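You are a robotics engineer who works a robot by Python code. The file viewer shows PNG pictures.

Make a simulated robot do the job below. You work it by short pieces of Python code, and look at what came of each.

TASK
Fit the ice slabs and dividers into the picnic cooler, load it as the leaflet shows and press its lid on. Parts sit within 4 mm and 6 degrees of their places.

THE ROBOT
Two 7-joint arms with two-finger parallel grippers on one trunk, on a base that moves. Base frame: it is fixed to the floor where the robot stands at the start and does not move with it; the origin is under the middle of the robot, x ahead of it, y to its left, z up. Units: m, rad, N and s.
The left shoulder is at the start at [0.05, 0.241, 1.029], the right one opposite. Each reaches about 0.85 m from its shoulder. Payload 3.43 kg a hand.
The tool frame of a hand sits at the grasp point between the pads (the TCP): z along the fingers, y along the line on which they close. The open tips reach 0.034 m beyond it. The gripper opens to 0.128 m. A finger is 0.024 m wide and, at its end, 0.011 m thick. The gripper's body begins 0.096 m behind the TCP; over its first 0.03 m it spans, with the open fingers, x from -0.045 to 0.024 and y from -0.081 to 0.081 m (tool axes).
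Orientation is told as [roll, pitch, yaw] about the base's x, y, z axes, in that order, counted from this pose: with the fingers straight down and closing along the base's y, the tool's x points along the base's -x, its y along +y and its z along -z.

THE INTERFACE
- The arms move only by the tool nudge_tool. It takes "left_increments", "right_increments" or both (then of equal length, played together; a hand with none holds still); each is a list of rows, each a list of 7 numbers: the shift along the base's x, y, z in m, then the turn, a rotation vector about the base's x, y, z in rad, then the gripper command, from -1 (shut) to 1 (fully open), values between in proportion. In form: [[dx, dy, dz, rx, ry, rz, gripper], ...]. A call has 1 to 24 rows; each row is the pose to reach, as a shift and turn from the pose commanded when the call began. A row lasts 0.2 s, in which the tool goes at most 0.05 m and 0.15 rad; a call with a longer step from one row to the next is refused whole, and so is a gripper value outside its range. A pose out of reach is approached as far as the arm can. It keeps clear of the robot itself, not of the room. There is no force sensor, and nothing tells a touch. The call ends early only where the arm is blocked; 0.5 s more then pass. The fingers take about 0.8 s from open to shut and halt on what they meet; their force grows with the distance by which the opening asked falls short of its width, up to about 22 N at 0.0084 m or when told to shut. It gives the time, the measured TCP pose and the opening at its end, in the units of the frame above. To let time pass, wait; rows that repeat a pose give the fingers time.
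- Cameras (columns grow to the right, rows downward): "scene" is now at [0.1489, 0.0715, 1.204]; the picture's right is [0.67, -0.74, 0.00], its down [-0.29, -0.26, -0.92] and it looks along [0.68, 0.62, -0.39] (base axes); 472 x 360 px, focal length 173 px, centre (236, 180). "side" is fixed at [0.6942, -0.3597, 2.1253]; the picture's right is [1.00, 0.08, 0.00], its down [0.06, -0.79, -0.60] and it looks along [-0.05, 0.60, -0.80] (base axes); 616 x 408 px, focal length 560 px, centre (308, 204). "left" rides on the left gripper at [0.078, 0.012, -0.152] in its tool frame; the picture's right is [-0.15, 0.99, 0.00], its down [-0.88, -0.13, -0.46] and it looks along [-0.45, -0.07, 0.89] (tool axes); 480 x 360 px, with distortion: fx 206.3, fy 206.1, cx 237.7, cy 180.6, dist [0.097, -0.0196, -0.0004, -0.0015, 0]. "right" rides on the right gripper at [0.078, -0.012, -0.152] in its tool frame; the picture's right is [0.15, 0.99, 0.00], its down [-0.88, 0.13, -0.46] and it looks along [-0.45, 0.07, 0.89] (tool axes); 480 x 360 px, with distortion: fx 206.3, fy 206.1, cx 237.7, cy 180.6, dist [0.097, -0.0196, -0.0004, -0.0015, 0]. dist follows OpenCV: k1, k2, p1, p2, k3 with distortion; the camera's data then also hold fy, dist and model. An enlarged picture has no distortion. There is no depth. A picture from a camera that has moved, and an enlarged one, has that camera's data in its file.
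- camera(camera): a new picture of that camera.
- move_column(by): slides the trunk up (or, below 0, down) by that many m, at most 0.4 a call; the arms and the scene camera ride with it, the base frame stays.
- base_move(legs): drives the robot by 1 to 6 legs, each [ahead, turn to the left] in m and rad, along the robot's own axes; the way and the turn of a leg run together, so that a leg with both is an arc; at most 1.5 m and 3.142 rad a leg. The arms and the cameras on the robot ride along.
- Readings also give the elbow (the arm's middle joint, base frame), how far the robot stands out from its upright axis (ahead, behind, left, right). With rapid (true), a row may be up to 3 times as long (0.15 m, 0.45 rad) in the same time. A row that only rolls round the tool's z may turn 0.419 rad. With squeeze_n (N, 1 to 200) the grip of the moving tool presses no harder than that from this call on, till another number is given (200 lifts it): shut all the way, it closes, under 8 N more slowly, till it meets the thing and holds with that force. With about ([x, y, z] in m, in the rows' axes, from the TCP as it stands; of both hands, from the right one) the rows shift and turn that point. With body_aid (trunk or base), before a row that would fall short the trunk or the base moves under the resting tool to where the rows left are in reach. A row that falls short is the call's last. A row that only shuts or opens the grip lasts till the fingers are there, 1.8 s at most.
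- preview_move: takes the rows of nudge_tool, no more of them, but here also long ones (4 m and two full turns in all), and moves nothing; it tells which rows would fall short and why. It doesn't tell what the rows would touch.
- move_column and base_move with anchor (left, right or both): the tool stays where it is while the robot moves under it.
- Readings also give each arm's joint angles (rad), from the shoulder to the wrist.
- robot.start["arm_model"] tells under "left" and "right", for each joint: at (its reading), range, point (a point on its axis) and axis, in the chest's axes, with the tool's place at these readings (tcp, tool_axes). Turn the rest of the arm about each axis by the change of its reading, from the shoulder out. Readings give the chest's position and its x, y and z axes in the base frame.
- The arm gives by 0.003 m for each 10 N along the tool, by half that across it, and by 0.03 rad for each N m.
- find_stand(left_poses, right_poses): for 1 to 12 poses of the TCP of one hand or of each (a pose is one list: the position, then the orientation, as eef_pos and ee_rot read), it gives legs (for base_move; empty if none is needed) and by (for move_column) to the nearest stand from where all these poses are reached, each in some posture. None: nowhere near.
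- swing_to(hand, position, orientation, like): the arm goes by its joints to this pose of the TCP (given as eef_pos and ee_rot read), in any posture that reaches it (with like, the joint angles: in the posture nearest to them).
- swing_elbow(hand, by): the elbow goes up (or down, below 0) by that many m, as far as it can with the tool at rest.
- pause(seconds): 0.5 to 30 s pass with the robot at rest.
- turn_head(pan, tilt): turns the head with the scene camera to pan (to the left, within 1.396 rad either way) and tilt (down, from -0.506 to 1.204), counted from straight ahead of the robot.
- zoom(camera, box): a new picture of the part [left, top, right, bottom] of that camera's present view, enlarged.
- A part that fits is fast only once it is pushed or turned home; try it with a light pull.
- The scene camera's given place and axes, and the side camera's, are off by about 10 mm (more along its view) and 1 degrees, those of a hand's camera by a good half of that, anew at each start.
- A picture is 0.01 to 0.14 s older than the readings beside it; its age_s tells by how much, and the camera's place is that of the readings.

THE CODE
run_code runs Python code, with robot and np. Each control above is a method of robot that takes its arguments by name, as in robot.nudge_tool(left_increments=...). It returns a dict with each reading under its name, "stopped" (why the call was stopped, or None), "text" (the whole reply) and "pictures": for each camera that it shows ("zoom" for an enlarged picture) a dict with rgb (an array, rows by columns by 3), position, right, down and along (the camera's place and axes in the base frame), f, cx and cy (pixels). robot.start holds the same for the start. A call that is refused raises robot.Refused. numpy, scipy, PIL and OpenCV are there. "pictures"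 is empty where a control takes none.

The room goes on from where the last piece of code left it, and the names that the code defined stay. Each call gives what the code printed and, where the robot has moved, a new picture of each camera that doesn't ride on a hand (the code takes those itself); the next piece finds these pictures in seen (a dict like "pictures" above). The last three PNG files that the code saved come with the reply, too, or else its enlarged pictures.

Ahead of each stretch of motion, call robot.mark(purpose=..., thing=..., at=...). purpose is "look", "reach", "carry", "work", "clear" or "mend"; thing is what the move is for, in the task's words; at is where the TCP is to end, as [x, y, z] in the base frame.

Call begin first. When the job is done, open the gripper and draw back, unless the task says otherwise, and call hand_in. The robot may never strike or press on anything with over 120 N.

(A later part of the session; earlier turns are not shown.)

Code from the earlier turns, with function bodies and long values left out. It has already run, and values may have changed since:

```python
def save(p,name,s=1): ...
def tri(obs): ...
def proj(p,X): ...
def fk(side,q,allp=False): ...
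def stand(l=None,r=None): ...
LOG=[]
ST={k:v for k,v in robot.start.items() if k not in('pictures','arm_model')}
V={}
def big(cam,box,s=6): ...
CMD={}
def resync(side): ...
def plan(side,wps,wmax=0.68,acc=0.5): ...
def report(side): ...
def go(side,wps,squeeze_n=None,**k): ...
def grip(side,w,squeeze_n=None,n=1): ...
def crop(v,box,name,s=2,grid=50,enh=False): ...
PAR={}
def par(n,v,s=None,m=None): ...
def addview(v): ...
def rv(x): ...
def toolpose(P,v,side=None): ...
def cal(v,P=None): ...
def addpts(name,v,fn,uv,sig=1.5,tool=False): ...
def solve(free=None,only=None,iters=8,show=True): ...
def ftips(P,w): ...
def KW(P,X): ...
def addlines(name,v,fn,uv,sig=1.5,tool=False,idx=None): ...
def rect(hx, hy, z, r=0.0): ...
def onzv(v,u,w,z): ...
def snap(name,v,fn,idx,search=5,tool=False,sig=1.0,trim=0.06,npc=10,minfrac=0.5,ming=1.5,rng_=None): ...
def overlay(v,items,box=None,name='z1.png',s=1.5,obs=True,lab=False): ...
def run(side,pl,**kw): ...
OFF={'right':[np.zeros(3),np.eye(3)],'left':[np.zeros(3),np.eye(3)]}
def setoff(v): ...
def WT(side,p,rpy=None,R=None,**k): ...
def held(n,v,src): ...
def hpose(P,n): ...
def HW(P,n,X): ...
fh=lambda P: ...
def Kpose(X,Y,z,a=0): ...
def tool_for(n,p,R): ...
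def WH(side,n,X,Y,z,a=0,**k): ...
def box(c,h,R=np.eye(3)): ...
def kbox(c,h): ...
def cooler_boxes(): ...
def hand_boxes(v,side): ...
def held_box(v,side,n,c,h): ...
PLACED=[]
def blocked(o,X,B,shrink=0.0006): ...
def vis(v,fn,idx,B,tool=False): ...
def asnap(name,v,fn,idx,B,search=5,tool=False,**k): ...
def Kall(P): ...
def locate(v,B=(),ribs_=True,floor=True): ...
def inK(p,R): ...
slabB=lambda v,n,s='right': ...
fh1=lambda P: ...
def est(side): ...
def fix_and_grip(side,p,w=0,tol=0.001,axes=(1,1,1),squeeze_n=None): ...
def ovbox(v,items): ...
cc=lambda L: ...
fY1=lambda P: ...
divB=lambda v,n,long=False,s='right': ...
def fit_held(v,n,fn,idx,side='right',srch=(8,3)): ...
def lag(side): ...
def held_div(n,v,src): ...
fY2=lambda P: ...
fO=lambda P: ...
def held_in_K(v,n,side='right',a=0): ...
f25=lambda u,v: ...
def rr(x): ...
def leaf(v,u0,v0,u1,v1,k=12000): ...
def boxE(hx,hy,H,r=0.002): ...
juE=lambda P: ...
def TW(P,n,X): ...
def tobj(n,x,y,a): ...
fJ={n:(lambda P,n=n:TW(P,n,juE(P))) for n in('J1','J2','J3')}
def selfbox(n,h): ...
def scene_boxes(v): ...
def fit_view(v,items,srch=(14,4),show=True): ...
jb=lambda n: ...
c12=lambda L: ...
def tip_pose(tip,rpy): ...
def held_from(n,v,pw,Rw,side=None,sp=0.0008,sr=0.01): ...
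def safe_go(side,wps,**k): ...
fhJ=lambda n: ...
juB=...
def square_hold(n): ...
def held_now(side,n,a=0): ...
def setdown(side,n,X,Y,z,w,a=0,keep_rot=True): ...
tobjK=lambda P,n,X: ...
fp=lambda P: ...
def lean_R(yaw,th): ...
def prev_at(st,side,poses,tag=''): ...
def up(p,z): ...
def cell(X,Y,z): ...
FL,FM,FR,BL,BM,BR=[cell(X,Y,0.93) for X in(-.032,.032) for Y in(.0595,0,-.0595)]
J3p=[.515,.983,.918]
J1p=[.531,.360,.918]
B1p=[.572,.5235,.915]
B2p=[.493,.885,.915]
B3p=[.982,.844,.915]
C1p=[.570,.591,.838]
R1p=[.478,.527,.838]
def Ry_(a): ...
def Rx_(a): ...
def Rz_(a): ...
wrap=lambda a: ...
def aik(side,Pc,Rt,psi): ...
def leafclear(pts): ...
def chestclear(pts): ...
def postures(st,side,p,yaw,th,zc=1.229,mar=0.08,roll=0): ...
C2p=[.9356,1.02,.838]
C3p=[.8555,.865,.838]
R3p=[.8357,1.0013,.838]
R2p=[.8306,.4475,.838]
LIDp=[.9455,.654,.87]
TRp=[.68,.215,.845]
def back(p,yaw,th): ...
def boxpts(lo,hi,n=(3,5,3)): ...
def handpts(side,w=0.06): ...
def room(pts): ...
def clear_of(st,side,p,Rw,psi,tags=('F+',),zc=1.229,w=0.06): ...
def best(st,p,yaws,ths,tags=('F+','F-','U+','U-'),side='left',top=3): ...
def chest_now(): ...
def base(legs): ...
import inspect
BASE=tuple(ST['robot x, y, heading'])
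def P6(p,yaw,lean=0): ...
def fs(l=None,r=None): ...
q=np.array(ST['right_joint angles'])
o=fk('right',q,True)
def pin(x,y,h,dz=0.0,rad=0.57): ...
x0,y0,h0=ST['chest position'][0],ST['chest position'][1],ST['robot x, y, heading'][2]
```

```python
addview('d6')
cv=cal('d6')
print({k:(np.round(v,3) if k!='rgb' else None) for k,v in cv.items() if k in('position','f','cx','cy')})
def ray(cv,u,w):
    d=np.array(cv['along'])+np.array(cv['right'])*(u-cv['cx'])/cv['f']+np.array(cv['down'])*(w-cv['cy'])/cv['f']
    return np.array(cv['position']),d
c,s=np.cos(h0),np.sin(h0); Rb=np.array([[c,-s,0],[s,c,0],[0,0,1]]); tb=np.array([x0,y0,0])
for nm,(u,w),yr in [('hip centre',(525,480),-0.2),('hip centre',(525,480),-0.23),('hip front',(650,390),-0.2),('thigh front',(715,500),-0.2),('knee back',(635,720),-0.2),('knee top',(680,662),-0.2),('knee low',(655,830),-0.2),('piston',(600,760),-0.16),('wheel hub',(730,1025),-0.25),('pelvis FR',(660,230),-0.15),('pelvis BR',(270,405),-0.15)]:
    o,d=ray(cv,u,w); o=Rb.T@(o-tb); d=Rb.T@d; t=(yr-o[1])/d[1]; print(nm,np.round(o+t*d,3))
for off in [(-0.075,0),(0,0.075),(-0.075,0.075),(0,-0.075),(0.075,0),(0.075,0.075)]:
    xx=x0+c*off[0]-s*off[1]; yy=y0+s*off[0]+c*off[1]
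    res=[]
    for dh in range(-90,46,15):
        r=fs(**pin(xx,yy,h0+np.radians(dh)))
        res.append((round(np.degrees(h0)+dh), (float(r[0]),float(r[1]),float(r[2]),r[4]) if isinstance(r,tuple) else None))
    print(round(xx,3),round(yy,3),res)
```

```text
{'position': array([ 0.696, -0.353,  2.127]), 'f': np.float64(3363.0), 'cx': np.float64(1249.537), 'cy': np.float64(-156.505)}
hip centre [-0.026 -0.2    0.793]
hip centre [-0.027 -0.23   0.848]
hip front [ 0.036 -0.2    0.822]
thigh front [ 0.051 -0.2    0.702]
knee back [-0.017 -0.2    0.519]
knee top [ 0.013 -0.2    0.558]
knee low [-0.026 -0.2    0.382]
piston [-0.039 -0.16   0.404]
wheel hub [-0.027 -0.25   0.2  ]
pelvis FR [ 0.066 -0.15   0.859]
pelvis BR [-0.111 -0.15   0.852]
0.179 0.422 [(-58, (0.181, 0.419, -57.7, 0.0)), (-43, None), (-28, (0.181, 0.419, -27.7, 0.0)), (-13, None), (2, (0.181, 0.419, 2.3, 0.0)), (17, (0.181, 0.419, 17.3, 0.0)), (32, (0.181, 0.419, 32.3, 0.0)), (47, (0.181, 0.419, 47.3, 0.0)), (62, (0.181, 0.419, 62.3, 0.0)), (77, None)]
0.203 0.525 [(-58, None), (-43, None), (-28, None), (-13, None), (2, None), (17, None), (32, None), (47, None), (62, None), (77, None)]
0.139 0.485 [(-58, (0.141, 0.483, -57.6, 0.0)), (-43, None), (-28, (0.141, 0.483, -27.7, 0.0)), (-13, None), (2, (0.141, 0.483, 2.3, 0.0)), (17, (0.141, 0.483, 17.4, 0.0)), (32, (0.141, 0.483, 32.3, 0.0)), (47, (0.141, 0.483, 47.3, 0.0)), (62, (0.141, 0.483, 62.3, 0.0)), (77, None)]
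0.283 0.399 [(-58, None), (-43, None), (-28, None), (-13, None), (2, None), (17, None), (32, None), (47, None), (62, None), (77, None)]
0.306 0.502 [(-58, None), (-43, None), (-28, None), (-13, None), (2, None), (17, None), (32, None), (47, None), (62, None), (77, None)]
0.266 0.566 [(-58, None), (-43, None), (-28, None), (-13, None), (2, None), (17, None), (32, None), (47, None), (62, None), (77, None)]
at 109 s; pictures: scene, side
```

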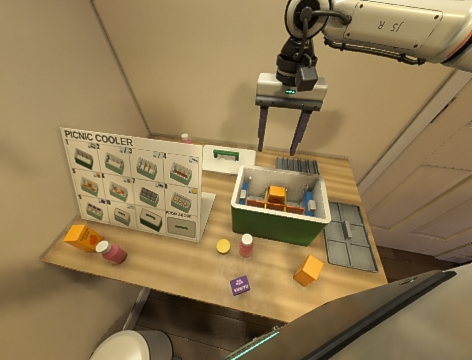

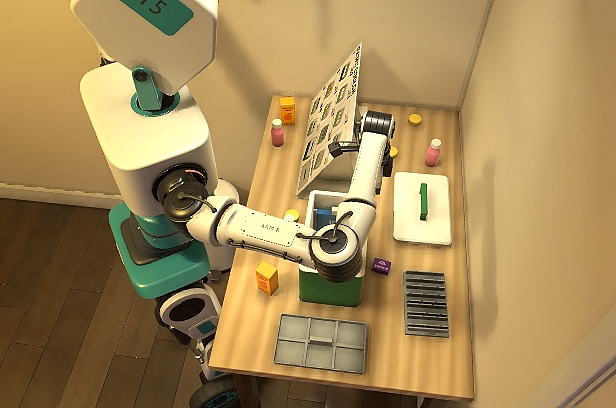

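```python
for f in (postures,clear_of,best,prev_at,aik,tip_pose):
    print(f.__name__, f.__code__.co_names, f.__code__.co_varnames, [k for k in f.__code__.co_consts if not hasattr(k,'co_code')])
for h in (-20,np.radians(-20)):
    try: print(h,best((0.245,0.465,h),B3p,[195],[17]))
    except Exception as e: print('ERR',e)
print(FL,FM,FR,BL,BM,BR,J3p,B1p,B2p,C1p,C3p,R1p,R2p,R3p)
```

```text
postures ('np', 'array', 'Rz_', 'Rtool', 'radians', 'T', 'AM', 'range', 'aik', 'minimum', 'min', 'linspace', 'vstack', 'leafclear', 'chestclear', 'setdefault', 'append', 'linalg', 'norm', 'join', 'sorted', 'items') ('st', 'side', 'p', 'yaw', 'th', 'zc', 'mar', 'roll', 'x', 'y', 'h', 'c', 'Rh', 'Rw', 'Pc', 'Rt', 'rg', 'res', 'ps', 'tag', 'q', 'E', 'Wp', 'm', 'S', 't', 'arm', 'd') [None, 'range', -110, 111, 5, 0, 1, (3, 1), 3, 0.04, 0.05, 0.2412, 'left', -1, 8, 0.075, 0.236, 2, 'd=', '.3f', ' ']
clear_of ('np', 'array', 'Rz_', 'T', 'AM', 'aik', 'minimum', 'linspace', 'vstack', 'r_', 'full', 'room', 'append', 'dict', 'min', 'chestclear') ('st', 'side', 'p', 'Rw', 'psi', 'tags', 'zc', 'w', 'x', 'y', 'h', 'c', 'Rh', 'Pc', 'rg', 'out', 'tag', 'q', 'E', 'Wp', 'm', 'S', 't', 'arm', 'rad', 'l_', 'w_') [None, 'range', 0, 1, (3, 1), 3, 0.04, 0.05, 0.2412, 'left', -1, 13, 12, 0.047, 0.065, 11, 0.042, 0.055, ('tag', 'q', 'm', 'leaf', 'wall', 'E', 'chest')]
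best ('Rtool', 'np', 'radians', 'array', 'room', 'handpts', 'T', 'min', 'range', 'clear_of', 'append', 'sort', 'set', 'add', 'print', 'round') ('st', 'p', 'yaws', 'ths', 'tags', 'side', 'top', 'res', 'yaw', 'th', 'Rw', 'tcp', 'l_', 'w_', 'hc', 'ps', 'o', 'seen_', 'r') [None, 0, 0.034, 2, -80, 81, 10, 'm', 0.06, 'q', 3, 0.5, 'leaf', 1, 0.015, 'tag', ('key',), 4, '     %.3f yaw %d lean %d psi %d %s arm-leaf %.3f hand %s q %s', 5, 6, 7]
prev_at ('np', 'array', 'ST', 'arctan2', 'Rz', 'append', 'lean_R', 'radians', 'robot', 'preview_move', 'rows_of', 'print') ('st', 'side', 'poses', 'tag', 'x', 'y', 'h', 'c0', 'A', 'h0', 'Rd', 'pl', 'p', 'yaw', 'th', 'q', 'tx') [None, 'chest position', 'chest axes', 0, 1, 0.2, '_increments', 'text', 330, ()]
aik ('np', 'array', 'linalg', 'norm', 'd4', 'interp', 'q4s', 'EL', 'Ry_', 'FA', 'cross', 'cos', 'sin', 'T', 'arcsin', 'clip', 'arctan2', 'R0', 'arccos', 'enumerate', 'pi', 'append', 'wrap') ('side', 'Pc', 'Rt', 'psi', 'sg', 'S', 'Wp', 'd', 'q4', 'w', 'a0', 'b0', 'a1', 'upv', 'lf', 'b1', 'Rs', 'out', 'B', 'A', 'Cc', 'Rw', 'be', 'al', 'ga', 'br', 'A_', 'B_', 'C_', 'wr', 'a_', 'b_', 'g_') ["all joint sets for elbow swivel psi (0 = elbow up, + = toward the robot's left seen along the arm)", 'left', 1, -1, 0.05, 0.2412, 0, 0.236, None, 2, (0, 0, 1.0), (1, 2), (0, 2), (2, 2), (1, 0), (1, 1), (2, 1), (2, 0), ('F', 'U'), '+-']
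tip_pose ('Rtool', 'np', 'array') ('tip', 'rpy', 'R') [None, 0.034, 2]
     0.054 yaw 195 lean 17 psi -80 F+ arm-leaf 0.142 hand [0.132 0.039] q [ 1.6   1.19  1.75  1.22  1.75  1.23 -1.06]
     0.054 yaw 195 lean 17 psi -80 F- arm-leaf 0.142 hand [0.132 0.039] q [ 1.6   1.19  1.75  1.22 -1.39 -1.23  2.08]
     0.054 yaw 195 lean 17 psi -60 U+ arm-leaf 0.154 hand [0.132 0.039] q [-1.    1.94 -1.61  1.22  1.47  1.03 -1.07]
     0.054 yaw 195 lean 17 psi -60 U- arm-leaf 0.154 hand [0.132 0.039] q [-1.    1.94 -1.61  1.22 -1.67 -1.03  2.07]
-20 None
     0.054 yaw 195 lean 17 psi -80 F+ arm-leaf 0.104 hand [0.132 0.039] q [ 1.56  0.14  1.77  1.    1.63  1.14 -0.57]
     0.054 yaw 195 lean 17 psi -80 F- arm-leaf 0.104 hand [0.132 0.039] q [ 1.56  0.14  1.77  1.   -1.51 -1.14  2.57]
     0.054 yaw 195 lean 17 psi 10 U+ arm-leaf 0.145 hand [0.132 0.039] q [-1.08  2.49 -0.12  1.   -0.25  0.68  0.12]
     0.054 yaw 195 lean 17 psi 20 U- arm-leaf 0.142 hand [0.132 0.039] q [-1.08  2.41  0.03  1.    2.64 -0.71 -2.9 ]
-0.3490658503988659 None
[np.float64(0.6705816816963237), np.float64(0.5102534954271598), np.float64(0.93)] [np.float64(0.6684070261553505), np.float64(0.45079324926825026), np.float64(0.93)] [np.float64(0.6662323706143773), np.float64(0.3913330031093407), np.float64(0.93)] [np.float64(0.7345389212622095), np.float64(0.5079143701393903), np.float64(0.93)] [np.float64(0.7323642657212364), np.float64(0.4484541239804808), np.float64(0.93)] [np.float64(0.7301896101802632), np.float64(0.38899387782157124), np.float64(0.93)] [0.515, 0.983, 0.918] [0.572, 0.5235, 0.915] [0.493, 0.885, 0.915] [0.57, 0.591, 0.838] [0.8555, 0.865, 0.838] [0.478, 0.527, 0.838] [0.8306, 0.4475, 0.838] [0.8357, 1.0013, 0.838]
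at 109 s; pictures: none, as the robot has not moved
```

```python
def U(p,z): return [p[0],p[1],z]
for hd in (8,12,16):
    st=(0.2240,0.4545,np.radians(hd))
    print('== heading',hd)
    for ln in (0,8):
        prev_at(st,'right',[(U(J1p,1.02),61,ln),(U(J1p,0.918),61,ln),(U(J1p,1.09),61,ln),(U(FR,1.09),-2,ln),(U(FR,0.93),-2,ln)],'J1 lean %d'%ln)
    prev_at(st,'right',[(U(FR,1.02),-2,0),(U(B1p,1.02),0,0),(U(B1p,0.915),0,0),(U(B1p,1.08),0,0),(U(BR,1.08),-2,0),(U(BR,0.93),-2,0)],'B1')
    for nm,p,yw in [('J3',J3p,100),('J3 up',U(J3p,1.1),100),('FL up',U(FL,1.09),178),('FL',FL,178),('FL-2',FL,-2),('B2',B2p,120),('FM up',U(FM,1.08),178),('FM',FM,178)]:
        print(nm,postures(st,'left',p,yw,0))
```

```text
== heading 8
J1 lean 0 every row is in reach
J1 lean 8 every row is in reach
B1 every row is in reach
J3 d=0.401 F+[-25..-25,80..110] F-[-110..-25,80..110] U+[15..80] U-[15..80]
J3 up d=0.409 F+[-50..-5,100..100] F-[-100..-20,100..100] U+[35..100] U-[35..100]
FL up d=0.481 F+[20..105] F-[20..105]
FL d=0.475 F+[30..110] F-[30..110]
FL-2 d=0.475 F+[30..110] F-[30..110]
B2 d=0.323 F+[-50..-40,80..110] F-[-50..-40,80..110] U+[25..75] U-[25..75]
FM up d=0.503 F+[25..110] F-[25..110]
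FM d=0.500 F+[30..110] F-[30..110]
== heading 12
J1 lean 0 every row is in reach
J1 lean 8 every row is in reach
B1 every row is in reach
J3 d=0.413 F+[-35..-30,75..110] F-[-110..-105,-85..-30,75..110] U+[20..70] U-[20..70]
J3 up d=0.420 F+[-55..-15,90..100] F-[-100..-85,-75..-20,90..100] U+[35..95] U-[35..95]
FL up d=0.496 F+[20..105] F-[20..105]
FL d=0.491 F+[30..110] F-[30..110]
FL-2 d=0.491 F+[30..110] F-[30..110]
B2 d=0.336 F+[75..110] F-[75..110] U+[30..70] U-[30..70]
FM up d=0.518 F+[35..110] F-[35..110]
FM d=0.515 F+[40..110] F-[40..110]
== heading 16
J1 lean 0 every row is in reach
J1 lean 8 every row is in reach
B1 every row is in reach
J3 d=0.426 F+[-40..-35,70..110] F-[-65..-35,70..110] U+[25..65] U-[25..65]
J3 up d=0.433 F+[-55..-25,80..100] F-[-55..-25,80..100] U+[40..90] U-[40..90]
FL up d=0.512 F+[30..105] F-[30..105]
FL d=0.506 F+[30..110] F-[30..110]
FL-2 d=0.506 F+[30..110] F-[30..110]
B2 d=0.351 F+[70..110] F-[70..110] U+[35..65] U-[35..65]
FM up d=0.533 F+[50..110] F-[50..110]
FM d=0.529 F+[50..110] F-[50..110]
at 109 s; pictures: scene, side
```

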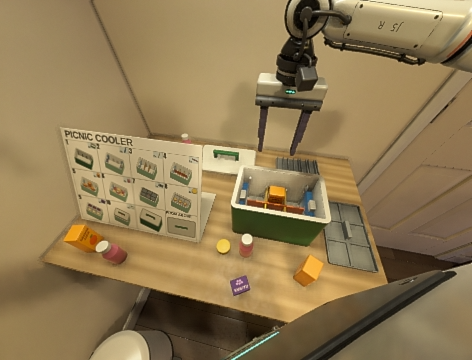

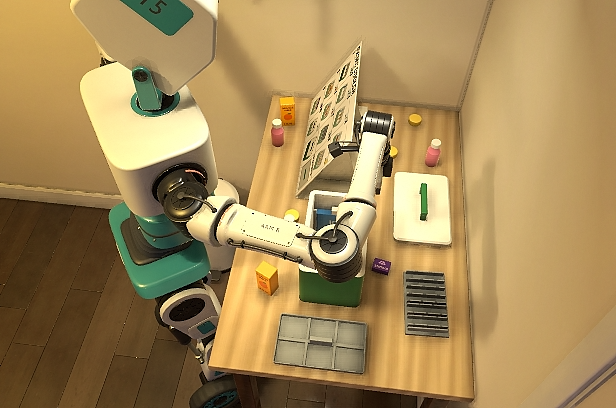

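```python
robot.mark(purpose='mend',thing='juice',at=[0.73,0.313,1.07])
r=base([[-0.02,-0.30]])
print(ST['stopped'],ST['robot x, y, heading'],ST['chest position'],ST['right_eef_pos'],ST['left_eef_pos'],ST['clock'])
print(CMD,OFF)
```

```text
stopped None [] chest [0.2249 0.4553 1.2301] heading 15.4 robot [0.2247, 0.4571, 0.269]
right t 110.4 cmd [0.7305 0.3156 1.0694] [ 0.001  0.002 -0.327] | err mm [-0.3  0.1  0.3] fk [-0.6 -0.5 -0.3] mrad [ 1.6 -1.6 -0.7] | w 0.0717 
   q [1.817, 0.956, -1.649, 1.812, -1.401, 1.655, -1.688] elbow [0.5839, 0.0517, 1.2771] chest [0.2249, 0.4553, 1.2301]
left t 110.4 cmd [0.4309 0.8456 1.3653] [0.    0.001 0.27 ] | err mm [-1.7 -0.6 -1.3] fk [-0.6 -0.1 -0.7] mrad [ 0.8 -2.9 -1.7] | w 0.1281 
   q [-0.014, 2.365, 0.693, 1.593, -0.648, 2.005, -2.594] elbow [0.1684, 0.9073, 1.4613] chest [0.2249, 0.4553, 1.2301]
None [0.2247, 0.4571, 0.269] [0.2249, 0.4553, 1.2301] [0.7302, 0.3157, 1.0697] [0.4292, 0.845, 1.364] 110.4
{'right': [array([0.7305, 0.3156, 1.0694]), array([[-0.9469,  0.3215, -0.0016],
       [ 0.3215,  0.9469,  0.0016],
       [ 0.002 ,  0.001 , -1.    ]])], 'left': [array([0.4309, 0.8456, 1.3653]), array([[-0.9638, -0.2664, -0.001 ],
       [-0.2664,  0.9639, -0.0003],
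       [ 0.001 , -0.    , -1.    ]])]} {'right': [array([-0.0004, -0.0031,  0.0001]), array([[ 1.    ,  0.007 , -0.0052],
       [-0.007 ,  1.    , -0.004 ],
       [ 0.0051,  0.004 ,  1.    ]])], 'left': [array([0., 0., 0.]), array([[1., 0., 0.],
       [0., 1., 0.],
       [0., 0., 1.]])]}
at 110 s; pictures: scene, side
```

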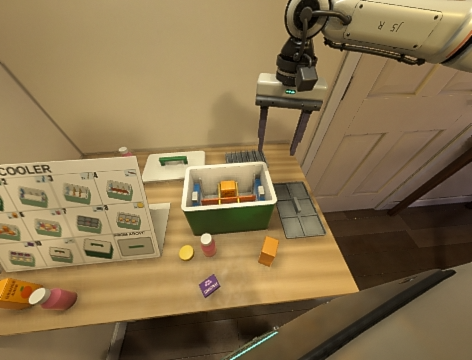

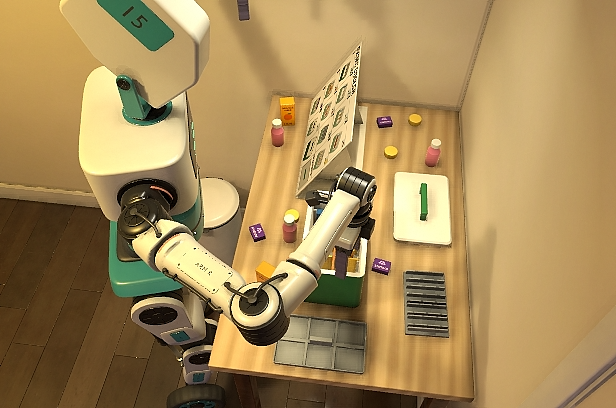

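```python
print(type(LOG),len(LOG), str(LOG[-1])[:300])
print(V['r29']['rgb'].shape,{k:v for k,v in V['r29'].items() if k not in('rgb',)}.keys(), V['r29']['cx'],V['r29']['cy'],V['r29']['f'])
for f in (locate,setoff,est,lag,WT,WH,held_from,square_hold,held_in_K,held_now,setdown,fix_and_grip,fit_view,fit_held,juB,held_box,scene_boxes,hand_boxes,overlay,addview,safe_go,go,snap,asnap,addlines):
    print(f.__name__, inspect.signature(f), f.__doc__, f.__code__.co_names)
print(PLACED if not callable(PLACED) else 'fn'); print(list(PAR.keys())); print(HW.keys() if isinstance(HW,dict) else HW)
```

```text
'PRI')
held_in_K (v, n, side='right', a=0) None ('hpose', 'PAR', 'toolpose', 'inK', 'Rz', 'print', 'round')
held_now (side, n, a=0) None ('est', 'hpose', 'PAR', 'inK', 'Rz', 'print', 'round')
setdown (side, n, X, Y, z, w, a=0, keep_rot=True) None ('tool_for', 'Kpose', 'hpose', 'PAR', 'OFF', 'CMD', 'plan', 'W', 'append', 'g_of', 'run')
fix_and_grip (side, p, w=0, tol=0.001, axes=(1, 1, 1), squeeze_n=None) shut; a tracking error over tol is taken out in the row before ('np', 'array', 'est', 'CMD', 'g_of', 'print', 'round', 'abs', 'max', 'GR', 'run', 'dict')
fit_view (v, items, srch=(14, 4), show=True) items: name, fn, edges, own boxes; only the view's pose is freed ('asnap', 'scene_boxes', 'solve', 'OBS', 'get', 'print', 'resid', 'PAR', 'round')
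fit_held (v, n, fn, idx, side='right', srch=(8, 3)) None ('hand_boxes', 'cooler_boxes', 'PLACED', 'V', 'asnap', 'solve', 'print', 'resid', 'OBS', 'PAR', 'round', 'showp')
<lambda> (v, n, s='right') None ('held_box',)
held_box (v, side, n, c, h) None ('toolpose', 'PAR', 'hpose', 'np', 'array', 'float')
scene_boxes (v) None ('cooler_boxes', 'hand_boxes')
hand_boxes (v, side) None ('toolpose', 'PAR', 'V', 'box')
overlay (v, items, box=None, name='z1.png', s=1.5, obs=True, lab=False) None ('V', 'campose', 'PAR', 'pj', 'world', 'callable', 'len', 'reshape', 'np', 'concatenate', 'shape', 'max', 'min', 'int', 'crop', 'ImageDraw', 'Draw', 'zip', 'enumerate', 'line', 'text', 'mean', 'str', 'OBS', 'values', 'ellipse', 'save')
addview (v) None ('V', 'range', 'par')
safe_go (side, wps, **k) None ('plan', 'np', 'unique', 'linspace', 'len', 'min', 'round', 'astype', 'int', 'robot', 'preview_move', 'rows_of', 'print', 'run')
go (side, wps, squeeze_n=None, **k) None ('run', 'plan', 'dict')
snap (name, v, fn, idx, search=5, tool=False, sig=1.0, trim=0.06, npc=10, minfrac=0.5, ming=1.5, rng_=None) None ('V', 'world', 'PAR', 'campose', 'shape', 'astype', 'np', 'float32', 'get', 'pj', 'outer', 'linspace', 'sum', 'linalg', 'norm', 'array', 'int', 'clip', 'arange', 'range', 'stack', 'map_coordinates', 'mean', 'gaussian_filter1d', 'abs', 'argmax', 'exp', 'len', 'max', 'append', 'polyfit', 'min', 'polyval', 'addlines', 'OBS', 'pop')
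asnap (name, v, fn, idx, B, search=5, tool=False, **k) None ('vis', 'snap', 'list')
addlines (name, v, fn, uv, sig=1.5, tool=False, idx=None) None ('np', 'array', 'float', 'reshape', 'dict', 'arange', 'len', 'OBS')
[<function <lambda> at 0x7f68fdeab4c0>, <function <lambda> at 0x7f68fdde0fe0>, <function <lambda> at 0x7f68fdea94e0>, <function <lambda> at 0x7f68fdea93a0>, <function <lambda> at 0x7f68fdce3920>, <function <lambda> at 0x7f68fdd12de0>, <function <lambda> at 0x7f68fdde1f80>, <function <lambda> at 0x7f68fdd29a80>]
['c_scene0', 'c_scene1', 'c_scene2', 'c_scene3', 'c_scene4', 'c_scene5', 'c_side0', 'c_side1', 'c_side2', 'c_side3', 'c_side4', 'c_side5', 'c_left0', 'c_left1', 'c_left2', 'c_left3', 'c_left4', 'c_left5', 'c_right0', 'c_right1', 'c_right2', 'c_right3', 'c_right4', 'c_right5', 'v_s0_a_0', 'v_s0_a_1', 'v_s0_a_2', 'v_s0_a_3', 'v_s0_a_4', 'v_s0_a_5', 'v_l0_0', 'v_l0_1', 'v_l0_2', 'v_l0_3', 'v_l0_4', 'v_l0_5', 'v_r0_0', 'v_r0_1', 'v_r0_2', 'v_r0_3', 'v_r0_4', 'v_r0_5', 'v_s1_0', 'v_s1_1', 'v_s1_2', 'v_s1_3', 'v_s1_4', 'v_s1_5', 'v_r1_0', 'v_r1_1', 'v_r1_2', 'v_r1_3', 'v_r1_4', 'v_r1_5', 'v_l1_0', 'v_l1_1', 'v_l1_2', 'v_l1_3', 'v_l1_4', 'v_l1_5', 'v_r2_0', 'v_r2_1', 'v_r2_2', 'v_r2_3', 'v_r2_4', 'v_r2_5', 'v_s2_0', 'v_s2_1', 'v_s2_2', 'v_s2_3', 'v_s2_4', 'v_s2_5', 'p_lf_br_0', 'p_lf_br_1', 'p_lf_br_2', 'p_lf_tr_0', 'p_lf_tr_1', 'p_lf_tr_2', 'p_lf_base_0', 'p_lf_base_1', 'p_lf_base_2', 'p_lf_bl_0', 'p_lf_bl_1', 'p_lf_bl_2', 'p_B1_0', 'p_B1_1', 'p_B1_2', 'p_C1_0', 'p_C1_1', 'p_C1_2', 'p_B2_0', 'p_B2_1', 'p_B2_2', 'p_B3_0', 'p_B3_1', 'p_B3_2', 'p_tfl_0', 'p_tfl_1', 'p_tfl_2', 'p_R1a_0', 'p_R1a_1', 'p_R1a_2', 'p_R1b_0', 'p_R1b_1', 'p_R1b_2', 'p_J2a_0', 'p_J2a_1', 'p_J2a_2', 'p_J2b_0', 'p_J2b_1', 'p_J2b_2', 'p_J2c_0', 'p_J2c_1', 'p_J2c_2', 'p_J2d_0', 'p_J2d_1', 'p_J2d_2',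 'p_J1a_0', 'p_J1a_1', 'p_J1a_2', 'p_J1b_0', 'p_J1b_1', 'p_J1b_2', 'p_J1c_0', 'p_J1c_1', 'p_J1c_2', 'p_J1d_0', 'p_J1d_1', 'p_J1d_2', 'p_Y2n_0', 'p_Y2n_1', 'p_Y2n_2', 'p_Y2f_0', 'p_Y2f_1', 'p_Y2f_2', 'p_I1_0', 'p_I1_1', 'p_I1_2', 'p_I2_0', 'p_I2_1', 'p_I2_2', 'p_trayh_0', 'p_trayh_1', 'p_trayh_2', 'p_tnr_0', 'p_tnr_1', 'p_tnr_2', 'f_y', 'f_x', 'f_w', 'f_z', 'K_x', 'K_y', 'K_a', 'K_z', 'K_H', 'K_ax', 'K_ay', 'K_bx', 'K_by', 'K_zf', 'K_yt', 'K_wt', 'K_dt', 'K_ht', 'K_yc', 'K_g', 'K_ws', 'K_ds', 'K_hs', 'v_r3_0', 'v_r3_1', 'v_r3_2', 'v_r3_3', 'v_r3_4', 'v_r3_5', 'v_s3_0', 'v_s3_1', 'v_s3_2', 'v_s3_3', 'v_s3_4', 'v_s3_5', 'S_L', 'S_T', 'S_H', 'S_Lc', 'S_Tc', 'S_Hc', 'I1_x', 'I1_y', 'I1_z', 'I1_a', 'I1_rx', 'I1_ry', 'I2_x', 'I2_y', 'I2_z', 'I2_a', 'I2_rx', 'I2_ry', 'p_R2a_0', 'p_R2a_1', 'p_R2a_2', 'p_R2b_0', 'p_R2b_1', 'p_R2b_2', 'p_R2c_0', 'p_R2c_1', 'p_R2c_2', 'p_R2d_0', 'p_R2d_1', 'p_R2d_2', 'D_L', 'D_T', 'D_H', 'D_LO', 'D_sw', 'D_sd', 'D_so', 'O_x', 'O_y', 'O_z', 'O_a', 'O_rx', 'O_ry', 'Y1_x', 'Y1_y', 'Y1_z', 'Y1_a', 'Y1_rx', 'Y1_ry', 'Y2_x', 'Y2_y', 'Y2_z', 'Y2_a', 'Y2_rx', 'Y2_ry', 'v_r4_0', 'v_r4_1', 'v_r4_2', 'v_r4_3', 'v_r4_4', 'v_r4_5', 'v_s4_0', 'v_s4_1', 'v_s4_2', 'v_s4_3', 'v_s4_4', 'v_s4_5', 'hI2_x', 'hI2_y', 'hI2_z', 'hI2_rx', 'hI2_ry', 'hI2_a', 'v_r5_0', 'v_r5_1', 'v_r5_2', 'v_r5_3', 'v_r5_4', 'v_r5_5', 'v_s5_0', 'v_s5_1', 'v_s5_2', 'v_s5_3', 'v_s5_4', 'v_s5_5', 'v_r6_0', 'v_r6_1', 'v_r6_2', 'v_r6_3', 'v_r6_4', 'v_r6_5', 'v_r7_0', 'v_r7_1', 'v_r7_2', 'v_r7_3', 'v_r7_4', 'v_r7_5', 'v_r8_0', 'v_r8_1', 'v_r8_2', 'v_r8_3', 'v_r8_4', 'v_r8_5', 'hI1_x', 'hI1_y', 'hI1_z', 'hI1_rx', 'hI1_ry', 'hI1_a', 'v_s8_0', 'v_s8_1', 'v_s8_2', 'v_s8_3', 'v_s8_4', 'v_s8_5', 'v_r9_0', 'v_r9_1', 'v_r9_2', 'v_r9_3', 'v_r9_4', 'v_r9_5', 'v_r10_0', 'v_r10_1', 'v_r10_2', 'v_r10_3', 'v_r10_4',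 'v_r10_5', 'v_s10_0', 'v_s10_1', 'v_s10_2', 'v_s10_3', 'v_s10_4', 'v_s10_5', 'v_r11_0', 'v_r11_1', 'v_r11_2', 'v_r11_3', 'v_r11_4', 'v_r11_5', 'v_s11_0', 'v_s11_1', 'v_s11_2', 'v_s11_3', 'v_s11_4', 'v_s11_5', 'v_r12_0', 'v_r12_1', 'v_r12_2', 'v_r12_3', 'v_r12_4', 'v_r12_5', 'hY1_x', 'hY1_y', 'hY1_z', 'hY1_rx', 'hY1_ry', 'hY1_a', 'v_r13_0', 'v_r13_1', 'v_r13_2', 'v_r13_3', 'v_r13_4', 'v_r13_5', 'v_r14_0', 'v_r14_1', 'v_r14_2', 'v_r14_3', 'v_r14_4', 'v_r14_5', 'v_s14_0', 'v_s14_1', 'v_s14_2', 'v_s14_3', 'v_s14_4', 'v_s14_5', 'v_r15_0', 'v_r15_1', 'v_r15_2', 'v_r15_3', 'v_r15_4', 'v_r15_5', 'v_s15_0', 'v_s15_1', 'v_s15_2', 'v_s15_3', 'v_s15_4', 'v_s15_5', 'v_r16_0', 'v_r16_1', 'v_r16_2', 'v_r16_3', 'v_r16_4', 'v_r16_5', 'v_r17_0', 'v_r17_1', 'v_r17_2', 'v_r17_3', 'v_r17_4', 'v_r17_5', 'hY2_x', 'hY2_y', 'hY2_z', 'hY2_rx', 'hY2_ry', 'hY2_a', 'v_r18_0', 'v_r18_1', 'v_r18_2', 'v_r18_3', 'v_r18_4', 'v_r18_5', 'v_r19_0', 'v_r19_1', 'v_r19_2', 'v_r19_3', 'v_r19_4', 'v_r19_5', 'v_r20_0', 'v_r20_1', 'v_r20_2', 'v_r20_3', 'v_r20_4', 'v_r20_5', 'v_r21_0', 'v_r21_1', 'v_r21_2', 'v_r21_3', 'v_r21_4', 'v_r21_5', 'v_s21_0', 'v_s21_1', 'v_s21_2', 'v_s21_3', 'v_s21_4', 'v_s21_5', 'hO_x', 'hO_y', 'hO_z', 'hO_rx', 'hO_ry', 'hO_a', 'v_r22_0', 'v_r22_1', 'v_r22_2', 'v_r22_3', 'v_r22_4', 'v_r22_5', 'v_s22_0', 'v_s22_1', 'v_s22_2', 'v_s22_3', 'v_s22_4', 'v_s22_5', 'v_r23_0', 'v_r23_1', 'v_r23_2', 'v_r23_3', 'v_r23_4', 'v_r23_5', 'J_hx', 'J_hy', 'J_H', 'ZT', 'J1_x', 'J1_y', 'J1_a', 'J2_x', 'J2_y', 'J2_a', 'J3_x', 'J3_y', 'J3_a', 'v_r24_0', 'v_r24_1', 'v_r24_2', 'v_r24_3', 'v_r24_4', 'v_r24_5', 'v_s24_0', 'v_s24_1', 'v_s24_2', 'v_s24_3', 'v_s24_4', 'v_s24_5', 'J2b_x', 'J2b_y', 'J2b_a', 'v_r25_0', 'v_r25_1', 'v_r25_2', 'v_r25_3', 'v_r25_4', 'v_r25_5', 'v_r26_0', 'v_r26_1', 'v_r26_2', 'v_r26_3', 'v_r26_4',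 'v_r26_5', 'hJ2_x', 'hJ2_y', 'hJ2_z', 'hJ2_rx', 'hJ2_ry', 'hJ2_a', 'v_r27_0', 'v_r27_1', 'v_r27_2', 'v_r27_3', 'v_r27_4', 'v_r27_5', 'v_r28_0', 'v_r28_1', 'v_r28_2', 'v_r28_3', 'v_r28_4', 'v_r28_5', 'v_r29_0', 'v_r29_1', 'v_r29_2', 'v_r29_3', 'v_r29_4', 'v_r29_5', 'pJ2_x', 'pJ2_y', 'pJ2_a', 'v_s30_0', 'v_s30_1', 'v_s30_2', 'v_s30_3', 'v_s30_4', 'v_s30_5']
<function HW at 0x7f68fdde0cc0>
at 110 s; pictures: none, as the robot has not moved
```

```python
print(V['r29']['rgb'].shape,list(V['r29'].keys()), V['r29']['cx'],V['r29']['cy'],V['r29']['f'])
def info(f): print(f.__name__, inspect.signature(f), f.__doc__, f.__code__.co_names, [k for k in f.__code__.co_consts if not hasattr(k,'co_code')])
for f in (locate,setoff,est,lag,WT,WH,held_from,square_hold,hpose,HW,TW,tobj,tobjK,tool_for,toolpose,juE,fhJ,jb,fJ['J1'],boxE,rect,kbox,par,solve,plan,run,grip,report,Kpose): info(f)
print(len(juE) if not callable(juE) else '')
```

```text
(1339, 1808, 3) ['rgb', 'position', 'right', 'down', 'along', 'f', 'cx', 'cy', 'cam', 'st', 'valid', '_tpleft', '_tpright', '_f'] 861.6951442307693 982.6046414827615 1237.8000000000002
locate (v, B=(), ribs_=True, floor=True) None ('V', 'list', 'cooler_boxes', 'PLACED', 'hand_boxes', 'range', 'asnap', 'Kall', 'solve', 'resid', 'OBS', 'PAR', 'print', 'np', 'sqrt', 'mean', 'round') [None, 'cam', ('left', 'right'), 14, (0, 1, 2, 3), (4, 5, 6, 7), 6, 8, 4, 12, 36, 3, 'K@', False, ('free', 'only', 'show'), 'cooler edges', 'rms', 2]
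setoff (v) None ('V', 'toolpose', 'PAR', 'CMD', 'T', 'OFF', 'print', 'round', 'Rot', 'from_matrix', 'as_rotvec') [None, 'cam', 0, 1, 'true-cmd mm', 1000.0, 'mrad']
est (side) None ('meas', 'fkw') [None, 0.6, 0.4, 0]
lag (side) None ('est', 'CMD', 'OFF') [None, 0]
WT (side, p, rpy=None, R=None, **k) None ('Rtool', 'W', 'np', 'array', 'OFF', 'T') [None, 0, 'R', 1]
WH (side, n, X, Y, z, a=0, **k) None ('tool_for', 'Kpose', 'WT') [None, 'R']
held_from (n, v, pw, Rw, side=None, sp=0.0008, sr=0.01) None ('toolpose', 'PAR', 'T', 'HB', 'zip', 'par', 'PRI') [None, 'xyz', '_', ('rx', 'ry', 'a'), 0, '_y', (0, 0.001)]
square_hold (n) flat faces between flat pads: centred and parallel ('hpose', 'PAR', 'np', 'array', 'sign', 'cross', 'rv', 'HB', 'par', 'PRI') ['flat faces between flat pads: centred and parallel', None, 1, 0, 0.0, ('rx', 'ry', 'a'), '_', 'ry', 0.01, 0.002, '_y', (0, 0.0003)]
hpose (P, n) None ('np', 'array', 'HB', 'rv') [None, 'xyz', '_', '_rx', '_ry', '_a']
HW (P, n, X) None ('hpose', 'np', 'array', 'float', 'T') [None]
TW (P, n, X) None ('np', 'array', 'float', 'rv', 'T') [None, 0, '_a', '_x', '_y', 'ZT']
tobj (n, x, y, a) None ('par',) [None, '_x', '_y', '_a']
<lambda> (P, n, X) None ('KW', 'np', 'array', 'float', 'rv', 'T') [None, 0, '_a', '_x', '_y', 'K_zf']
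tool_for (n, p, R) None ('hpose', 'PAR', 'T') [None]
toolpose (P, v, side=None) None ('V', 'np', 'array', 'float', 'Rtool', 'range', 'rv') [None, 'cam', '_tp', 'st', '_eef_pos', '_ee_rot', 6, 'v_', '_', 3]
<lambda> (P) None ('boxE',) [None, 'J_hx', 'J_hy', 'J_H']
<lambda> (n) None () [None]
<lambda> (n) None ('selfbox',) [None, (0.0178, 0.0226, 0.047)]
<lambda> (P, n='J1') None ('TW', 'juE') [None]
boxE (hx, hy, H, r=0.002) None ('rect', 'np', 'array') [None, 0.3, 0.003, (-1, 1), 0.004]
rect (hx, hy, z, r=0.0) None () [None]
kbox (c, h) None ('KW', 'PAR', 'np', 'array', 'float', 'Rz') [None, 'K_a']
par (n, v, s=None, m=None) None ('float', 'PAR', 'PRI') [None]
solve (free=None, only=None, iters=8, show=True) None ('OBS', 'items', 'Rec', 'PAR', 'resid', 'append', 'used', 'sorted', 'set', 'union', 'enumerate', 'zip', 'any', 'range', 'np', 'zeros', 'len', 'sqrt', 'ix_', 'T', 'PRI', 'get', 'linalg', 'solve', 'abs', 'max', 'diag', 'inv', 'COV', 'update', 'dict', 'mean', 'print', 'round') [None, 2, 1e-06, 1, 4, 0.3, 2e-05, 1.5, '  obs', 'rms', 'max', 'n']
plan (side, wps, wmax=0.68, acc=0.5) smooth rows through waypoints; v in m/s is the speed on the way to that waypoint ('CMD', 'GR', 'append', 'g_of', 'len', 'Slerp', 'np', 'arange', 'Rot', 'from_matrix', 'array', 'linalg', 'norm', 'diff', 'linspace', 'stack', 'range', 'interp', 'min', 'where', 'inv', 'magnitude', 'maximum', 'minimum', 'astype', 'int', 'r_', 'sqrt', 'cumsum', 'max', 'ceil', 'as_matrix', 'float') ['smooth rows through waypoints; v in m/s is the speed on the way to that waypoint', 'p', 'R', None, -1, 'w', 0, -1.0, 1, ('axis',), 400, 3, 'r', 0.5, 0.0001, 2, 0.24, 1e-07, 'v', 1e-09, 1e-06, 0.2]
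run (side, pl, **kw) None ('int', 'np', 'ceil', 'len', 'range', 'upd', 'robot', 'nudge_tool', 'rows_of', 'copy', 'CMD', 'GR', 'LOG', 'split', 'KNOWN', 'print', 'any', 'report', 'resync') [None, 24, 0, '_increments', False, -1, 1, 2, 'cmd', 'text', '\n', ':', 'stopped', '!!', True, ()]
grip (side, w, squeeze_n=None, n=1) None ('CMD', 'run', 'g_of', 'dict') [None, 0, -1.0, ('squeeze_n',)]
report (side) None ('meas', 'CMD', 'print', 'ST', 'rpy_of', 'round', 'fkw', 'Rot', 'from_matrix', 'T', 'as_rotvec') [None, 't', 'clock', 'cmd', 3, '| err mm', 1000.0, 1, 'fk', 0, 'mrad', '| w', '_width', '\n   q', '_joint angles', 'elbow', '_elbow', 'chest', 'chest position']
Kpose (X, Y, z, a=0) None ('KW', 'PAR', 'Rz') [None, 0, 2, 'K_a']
at 110 s; pictures: none, as the robot has not moved
```

```python
print(Kpose(0.032,0,0.9)); print(np.round(juE(PAR),4).tolist())
def hp(name,cam):
    V[name]=big(cam,[0,0,480,360] if cam!='side' else [150,60,480,400]); addview(name); return name
v=hp('r32','right'); print(V[v]['rgb'].shape,V[v]['f'])
locate(v); setoff(v)
overlay(v,[(Kall,),(fJ['J1'],)],None,'a.png',0.55)
```

```text
(array([0.7324, 0.4485, 0.9   ]), array([[ 0.9993,  0.0365,  0.    ],
       [-0.0365,  0.9993, -0.    ],
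       [-0.    ,  0.    ,  1.    ]]))
[[[-0.0175, -0.0194, 0.0942], [-0.0175, 0.0194, 0.0942]], [[0.0175, -0.0194, 0.0942], [0.0175, 0.0194, 0.0942]], [[-0.0145, -0.0224, 0.0942], [0.0145, -0.0224, 0.0942]], [[-0.0145, 0.0224, 0.0942], [0.0145, 0.0224, 0.0942]], [[-0.0175, -0.0194, 0.0006], [-0.0175, 0.0194, 0.0006]], [[0.0175, -0.0194, 0.0006], [0.0175, 0.0194, 0.0006]], [[-0.0145, -0.0224, 0.0006], [0.0145, -0.0224, 0.0006]], [[-0.0145, 0.0224, 0.0006], [0.0145, 0.0224, 0.0006]], [[-0.0175, -0.0224, 0.004], [-0.0175, -0.0224, 0.0908]], [[-0.0175, 0.0224, 0.004], [-0.0175, 0.0224, 0.0908]], [[0.0175, -0.0224, 0.004], [0.0175, -0.0224, 0.0908]], [[0.0175, 0.0224, 0.004], [0.0175, 0.0224, 0.0908]]]
(2051, 2703, 3) 1237.8000000000002
cooler edges [0, 1, 2, 3, 4, 5, 12, 13, 15, 17, 18, 19, 22, 23, 24, 25, 26, 27, 29, 30, 31, 34, 35] rms 1.06
true-cmd mm [-0.1 -0.7 -0.2] mrad [ 0.6 -1.8  0.3]
at 110 s; pictures: a.png
```

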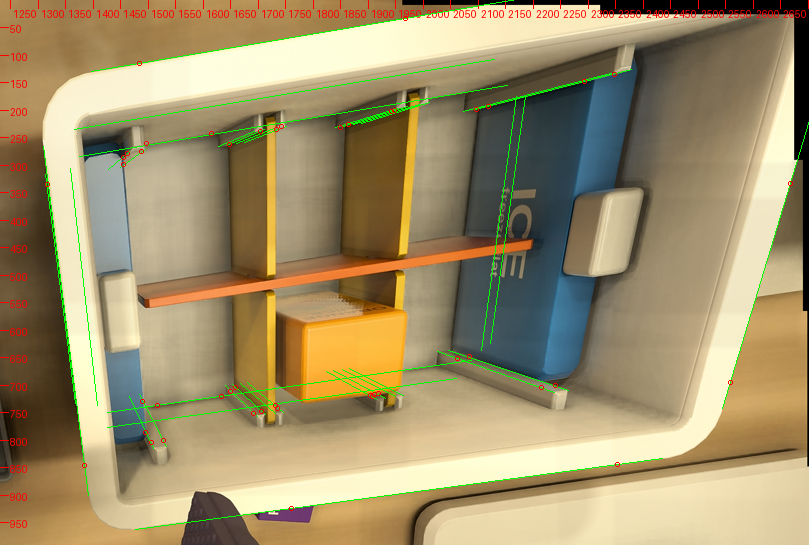

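```python
save(V['r32'],'a.png',0.55)
```

```text
at 110 s; pictures: a.png
```

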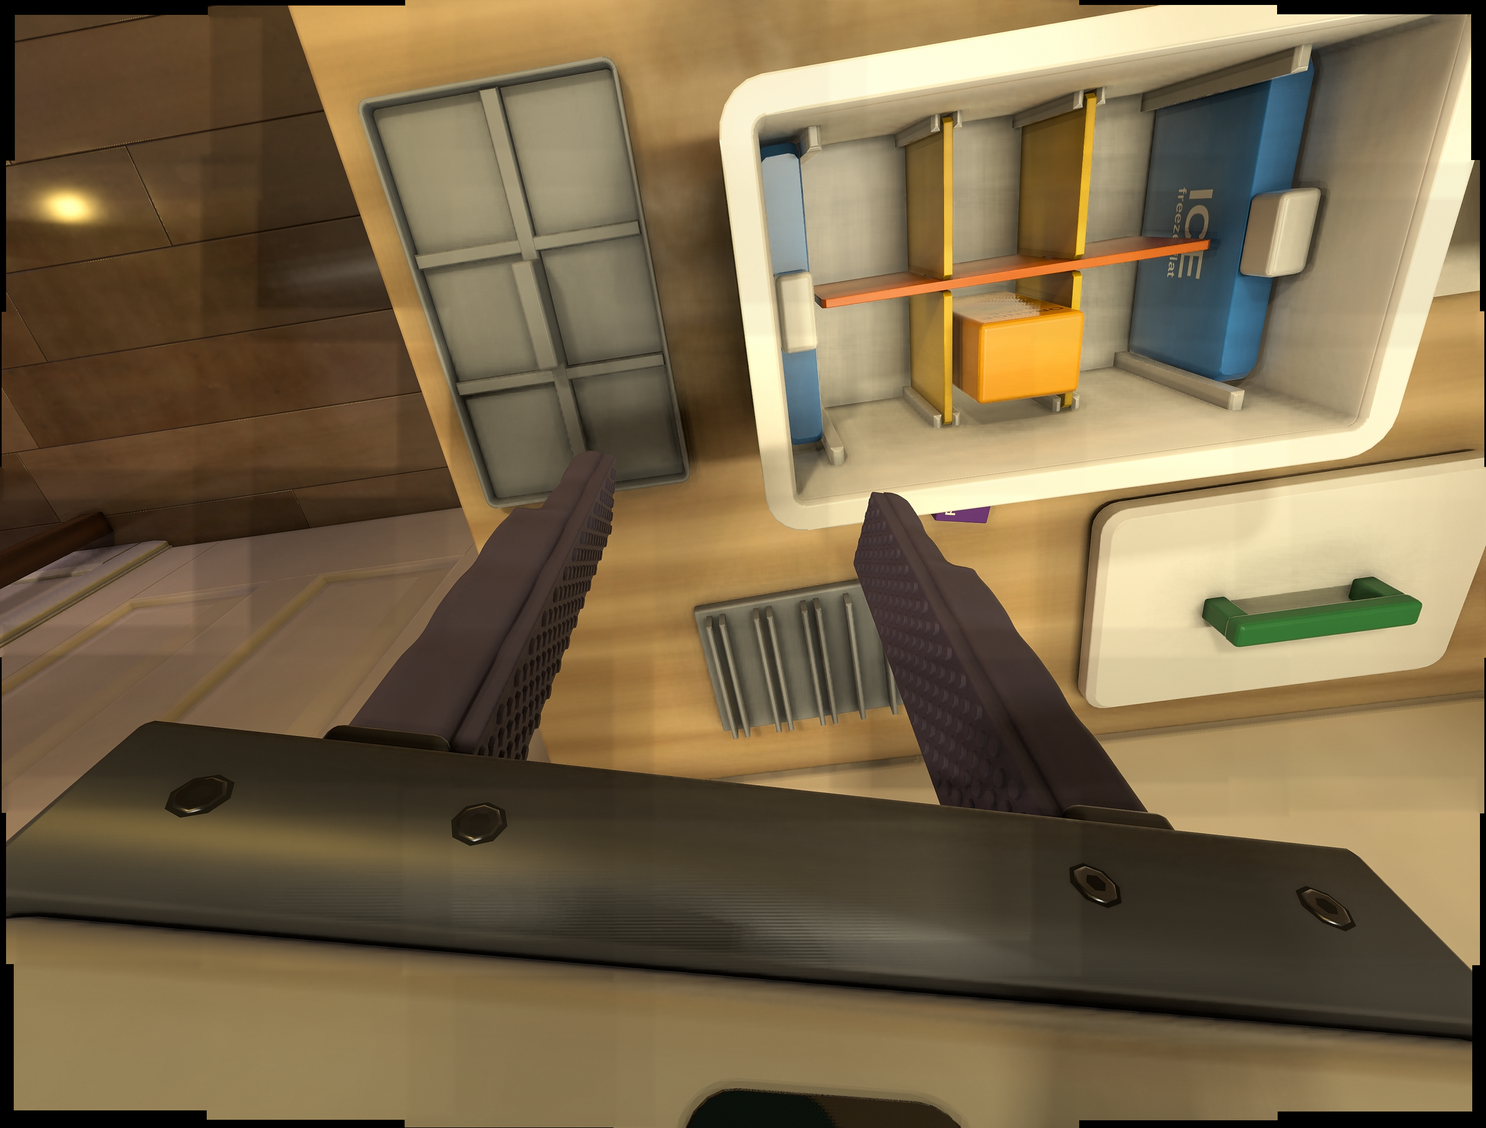

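```python
V['s33']=big('scene',[0,120,360,340]); addview('s33')
locate('s33')
overlay('s33',[(Kall,),(fJ['J1'],),(fJ['J3'],)],[0,0,2160,1320],'a.png',0.7,obs=False)
```

```text
cooler edges [0, 1, 2, 3, 5, 24, 25, 28, 31, 32, 34, 35] rms 1.24
at 110 s; pictures: a.png
```

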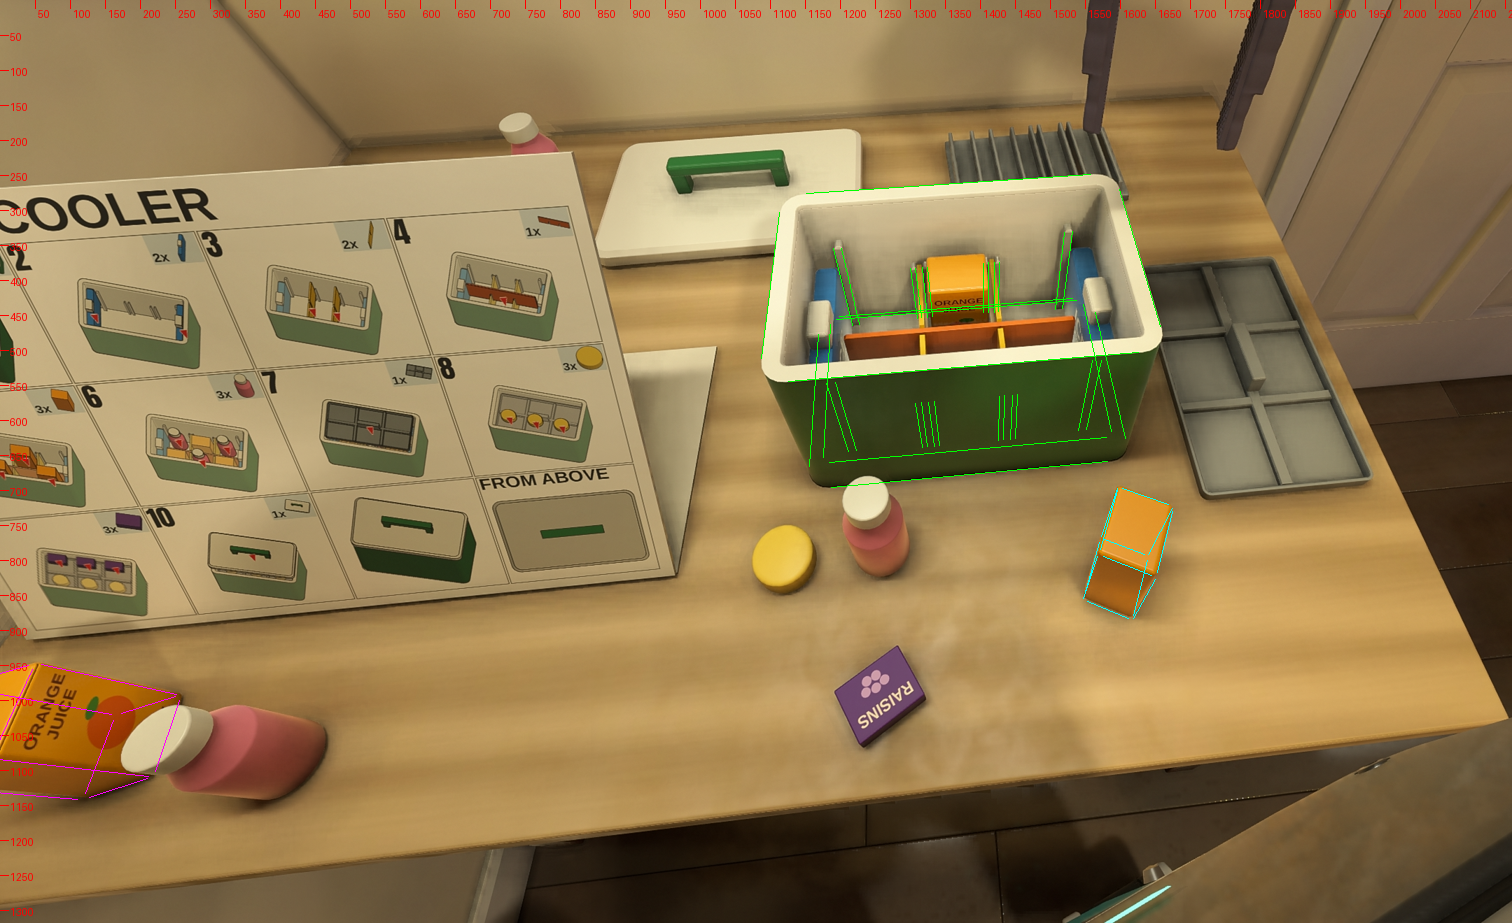

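```python
jx,jy,ja=PAR['J1_x'],PAR['J1_y'],PAR['J1_a']; top=PAR['ZT']+PAR['J_H']; print(jx,jy,ja,top)
robot.mark(purpose='reach',thing='juice',at=[jx,jy,top+0.023])
safe_go('right',[WT('right',[jx+0.01,jy-0.003,1.03],[0,0,ja],w=0.062,v=0.22,r=0.05),WT('right',[jx,jy,top+0.034+0.012],[0,0,ja],w=0.062,v=0.15)])
v=hp('r34','right')
fit_view(v,[('J1',fJ['J1'],range(12),[])])
setoff(v)
overlay(v,[(fJ['J1'],),(Kall,)],[600,0,2703,1400],'a.png',0.6)
```

```text
0.5307651374853158 0.3603845256766313 1.0618929035009297 0.8947439295333013
right t 114.2 cmd [0.5308 0.3611 0.9409] [0.001 0.001 1.062] | err mm [-0.8 -0.4  1.3] fk [-1.  -0.8  0.3] mrad [-2.  -0.3  3.4] | w 0.0619 
   q [1.532, 0.892, -1.78, 2.478, -1.773, 1.445, -2.335] elbow [0.6, 0.0712, 1.2213] chest [0.2242, 0.4555, 1.2316]
J1 (array([0, 1, 2, 3, 4, 8, 9]), array([-0.5, -0.1, -0.5, -0.4,  0.5,  1.2, -1.4, -0.9,  0.3,  0.6, -0.4, -0.5,  0.9,  1.5]))
true-cmd mm [-1.8 -0.5  1.4] mrad [-2.7  0.3  3.6]
at 114 s; pictures: scene, side, a.png
```

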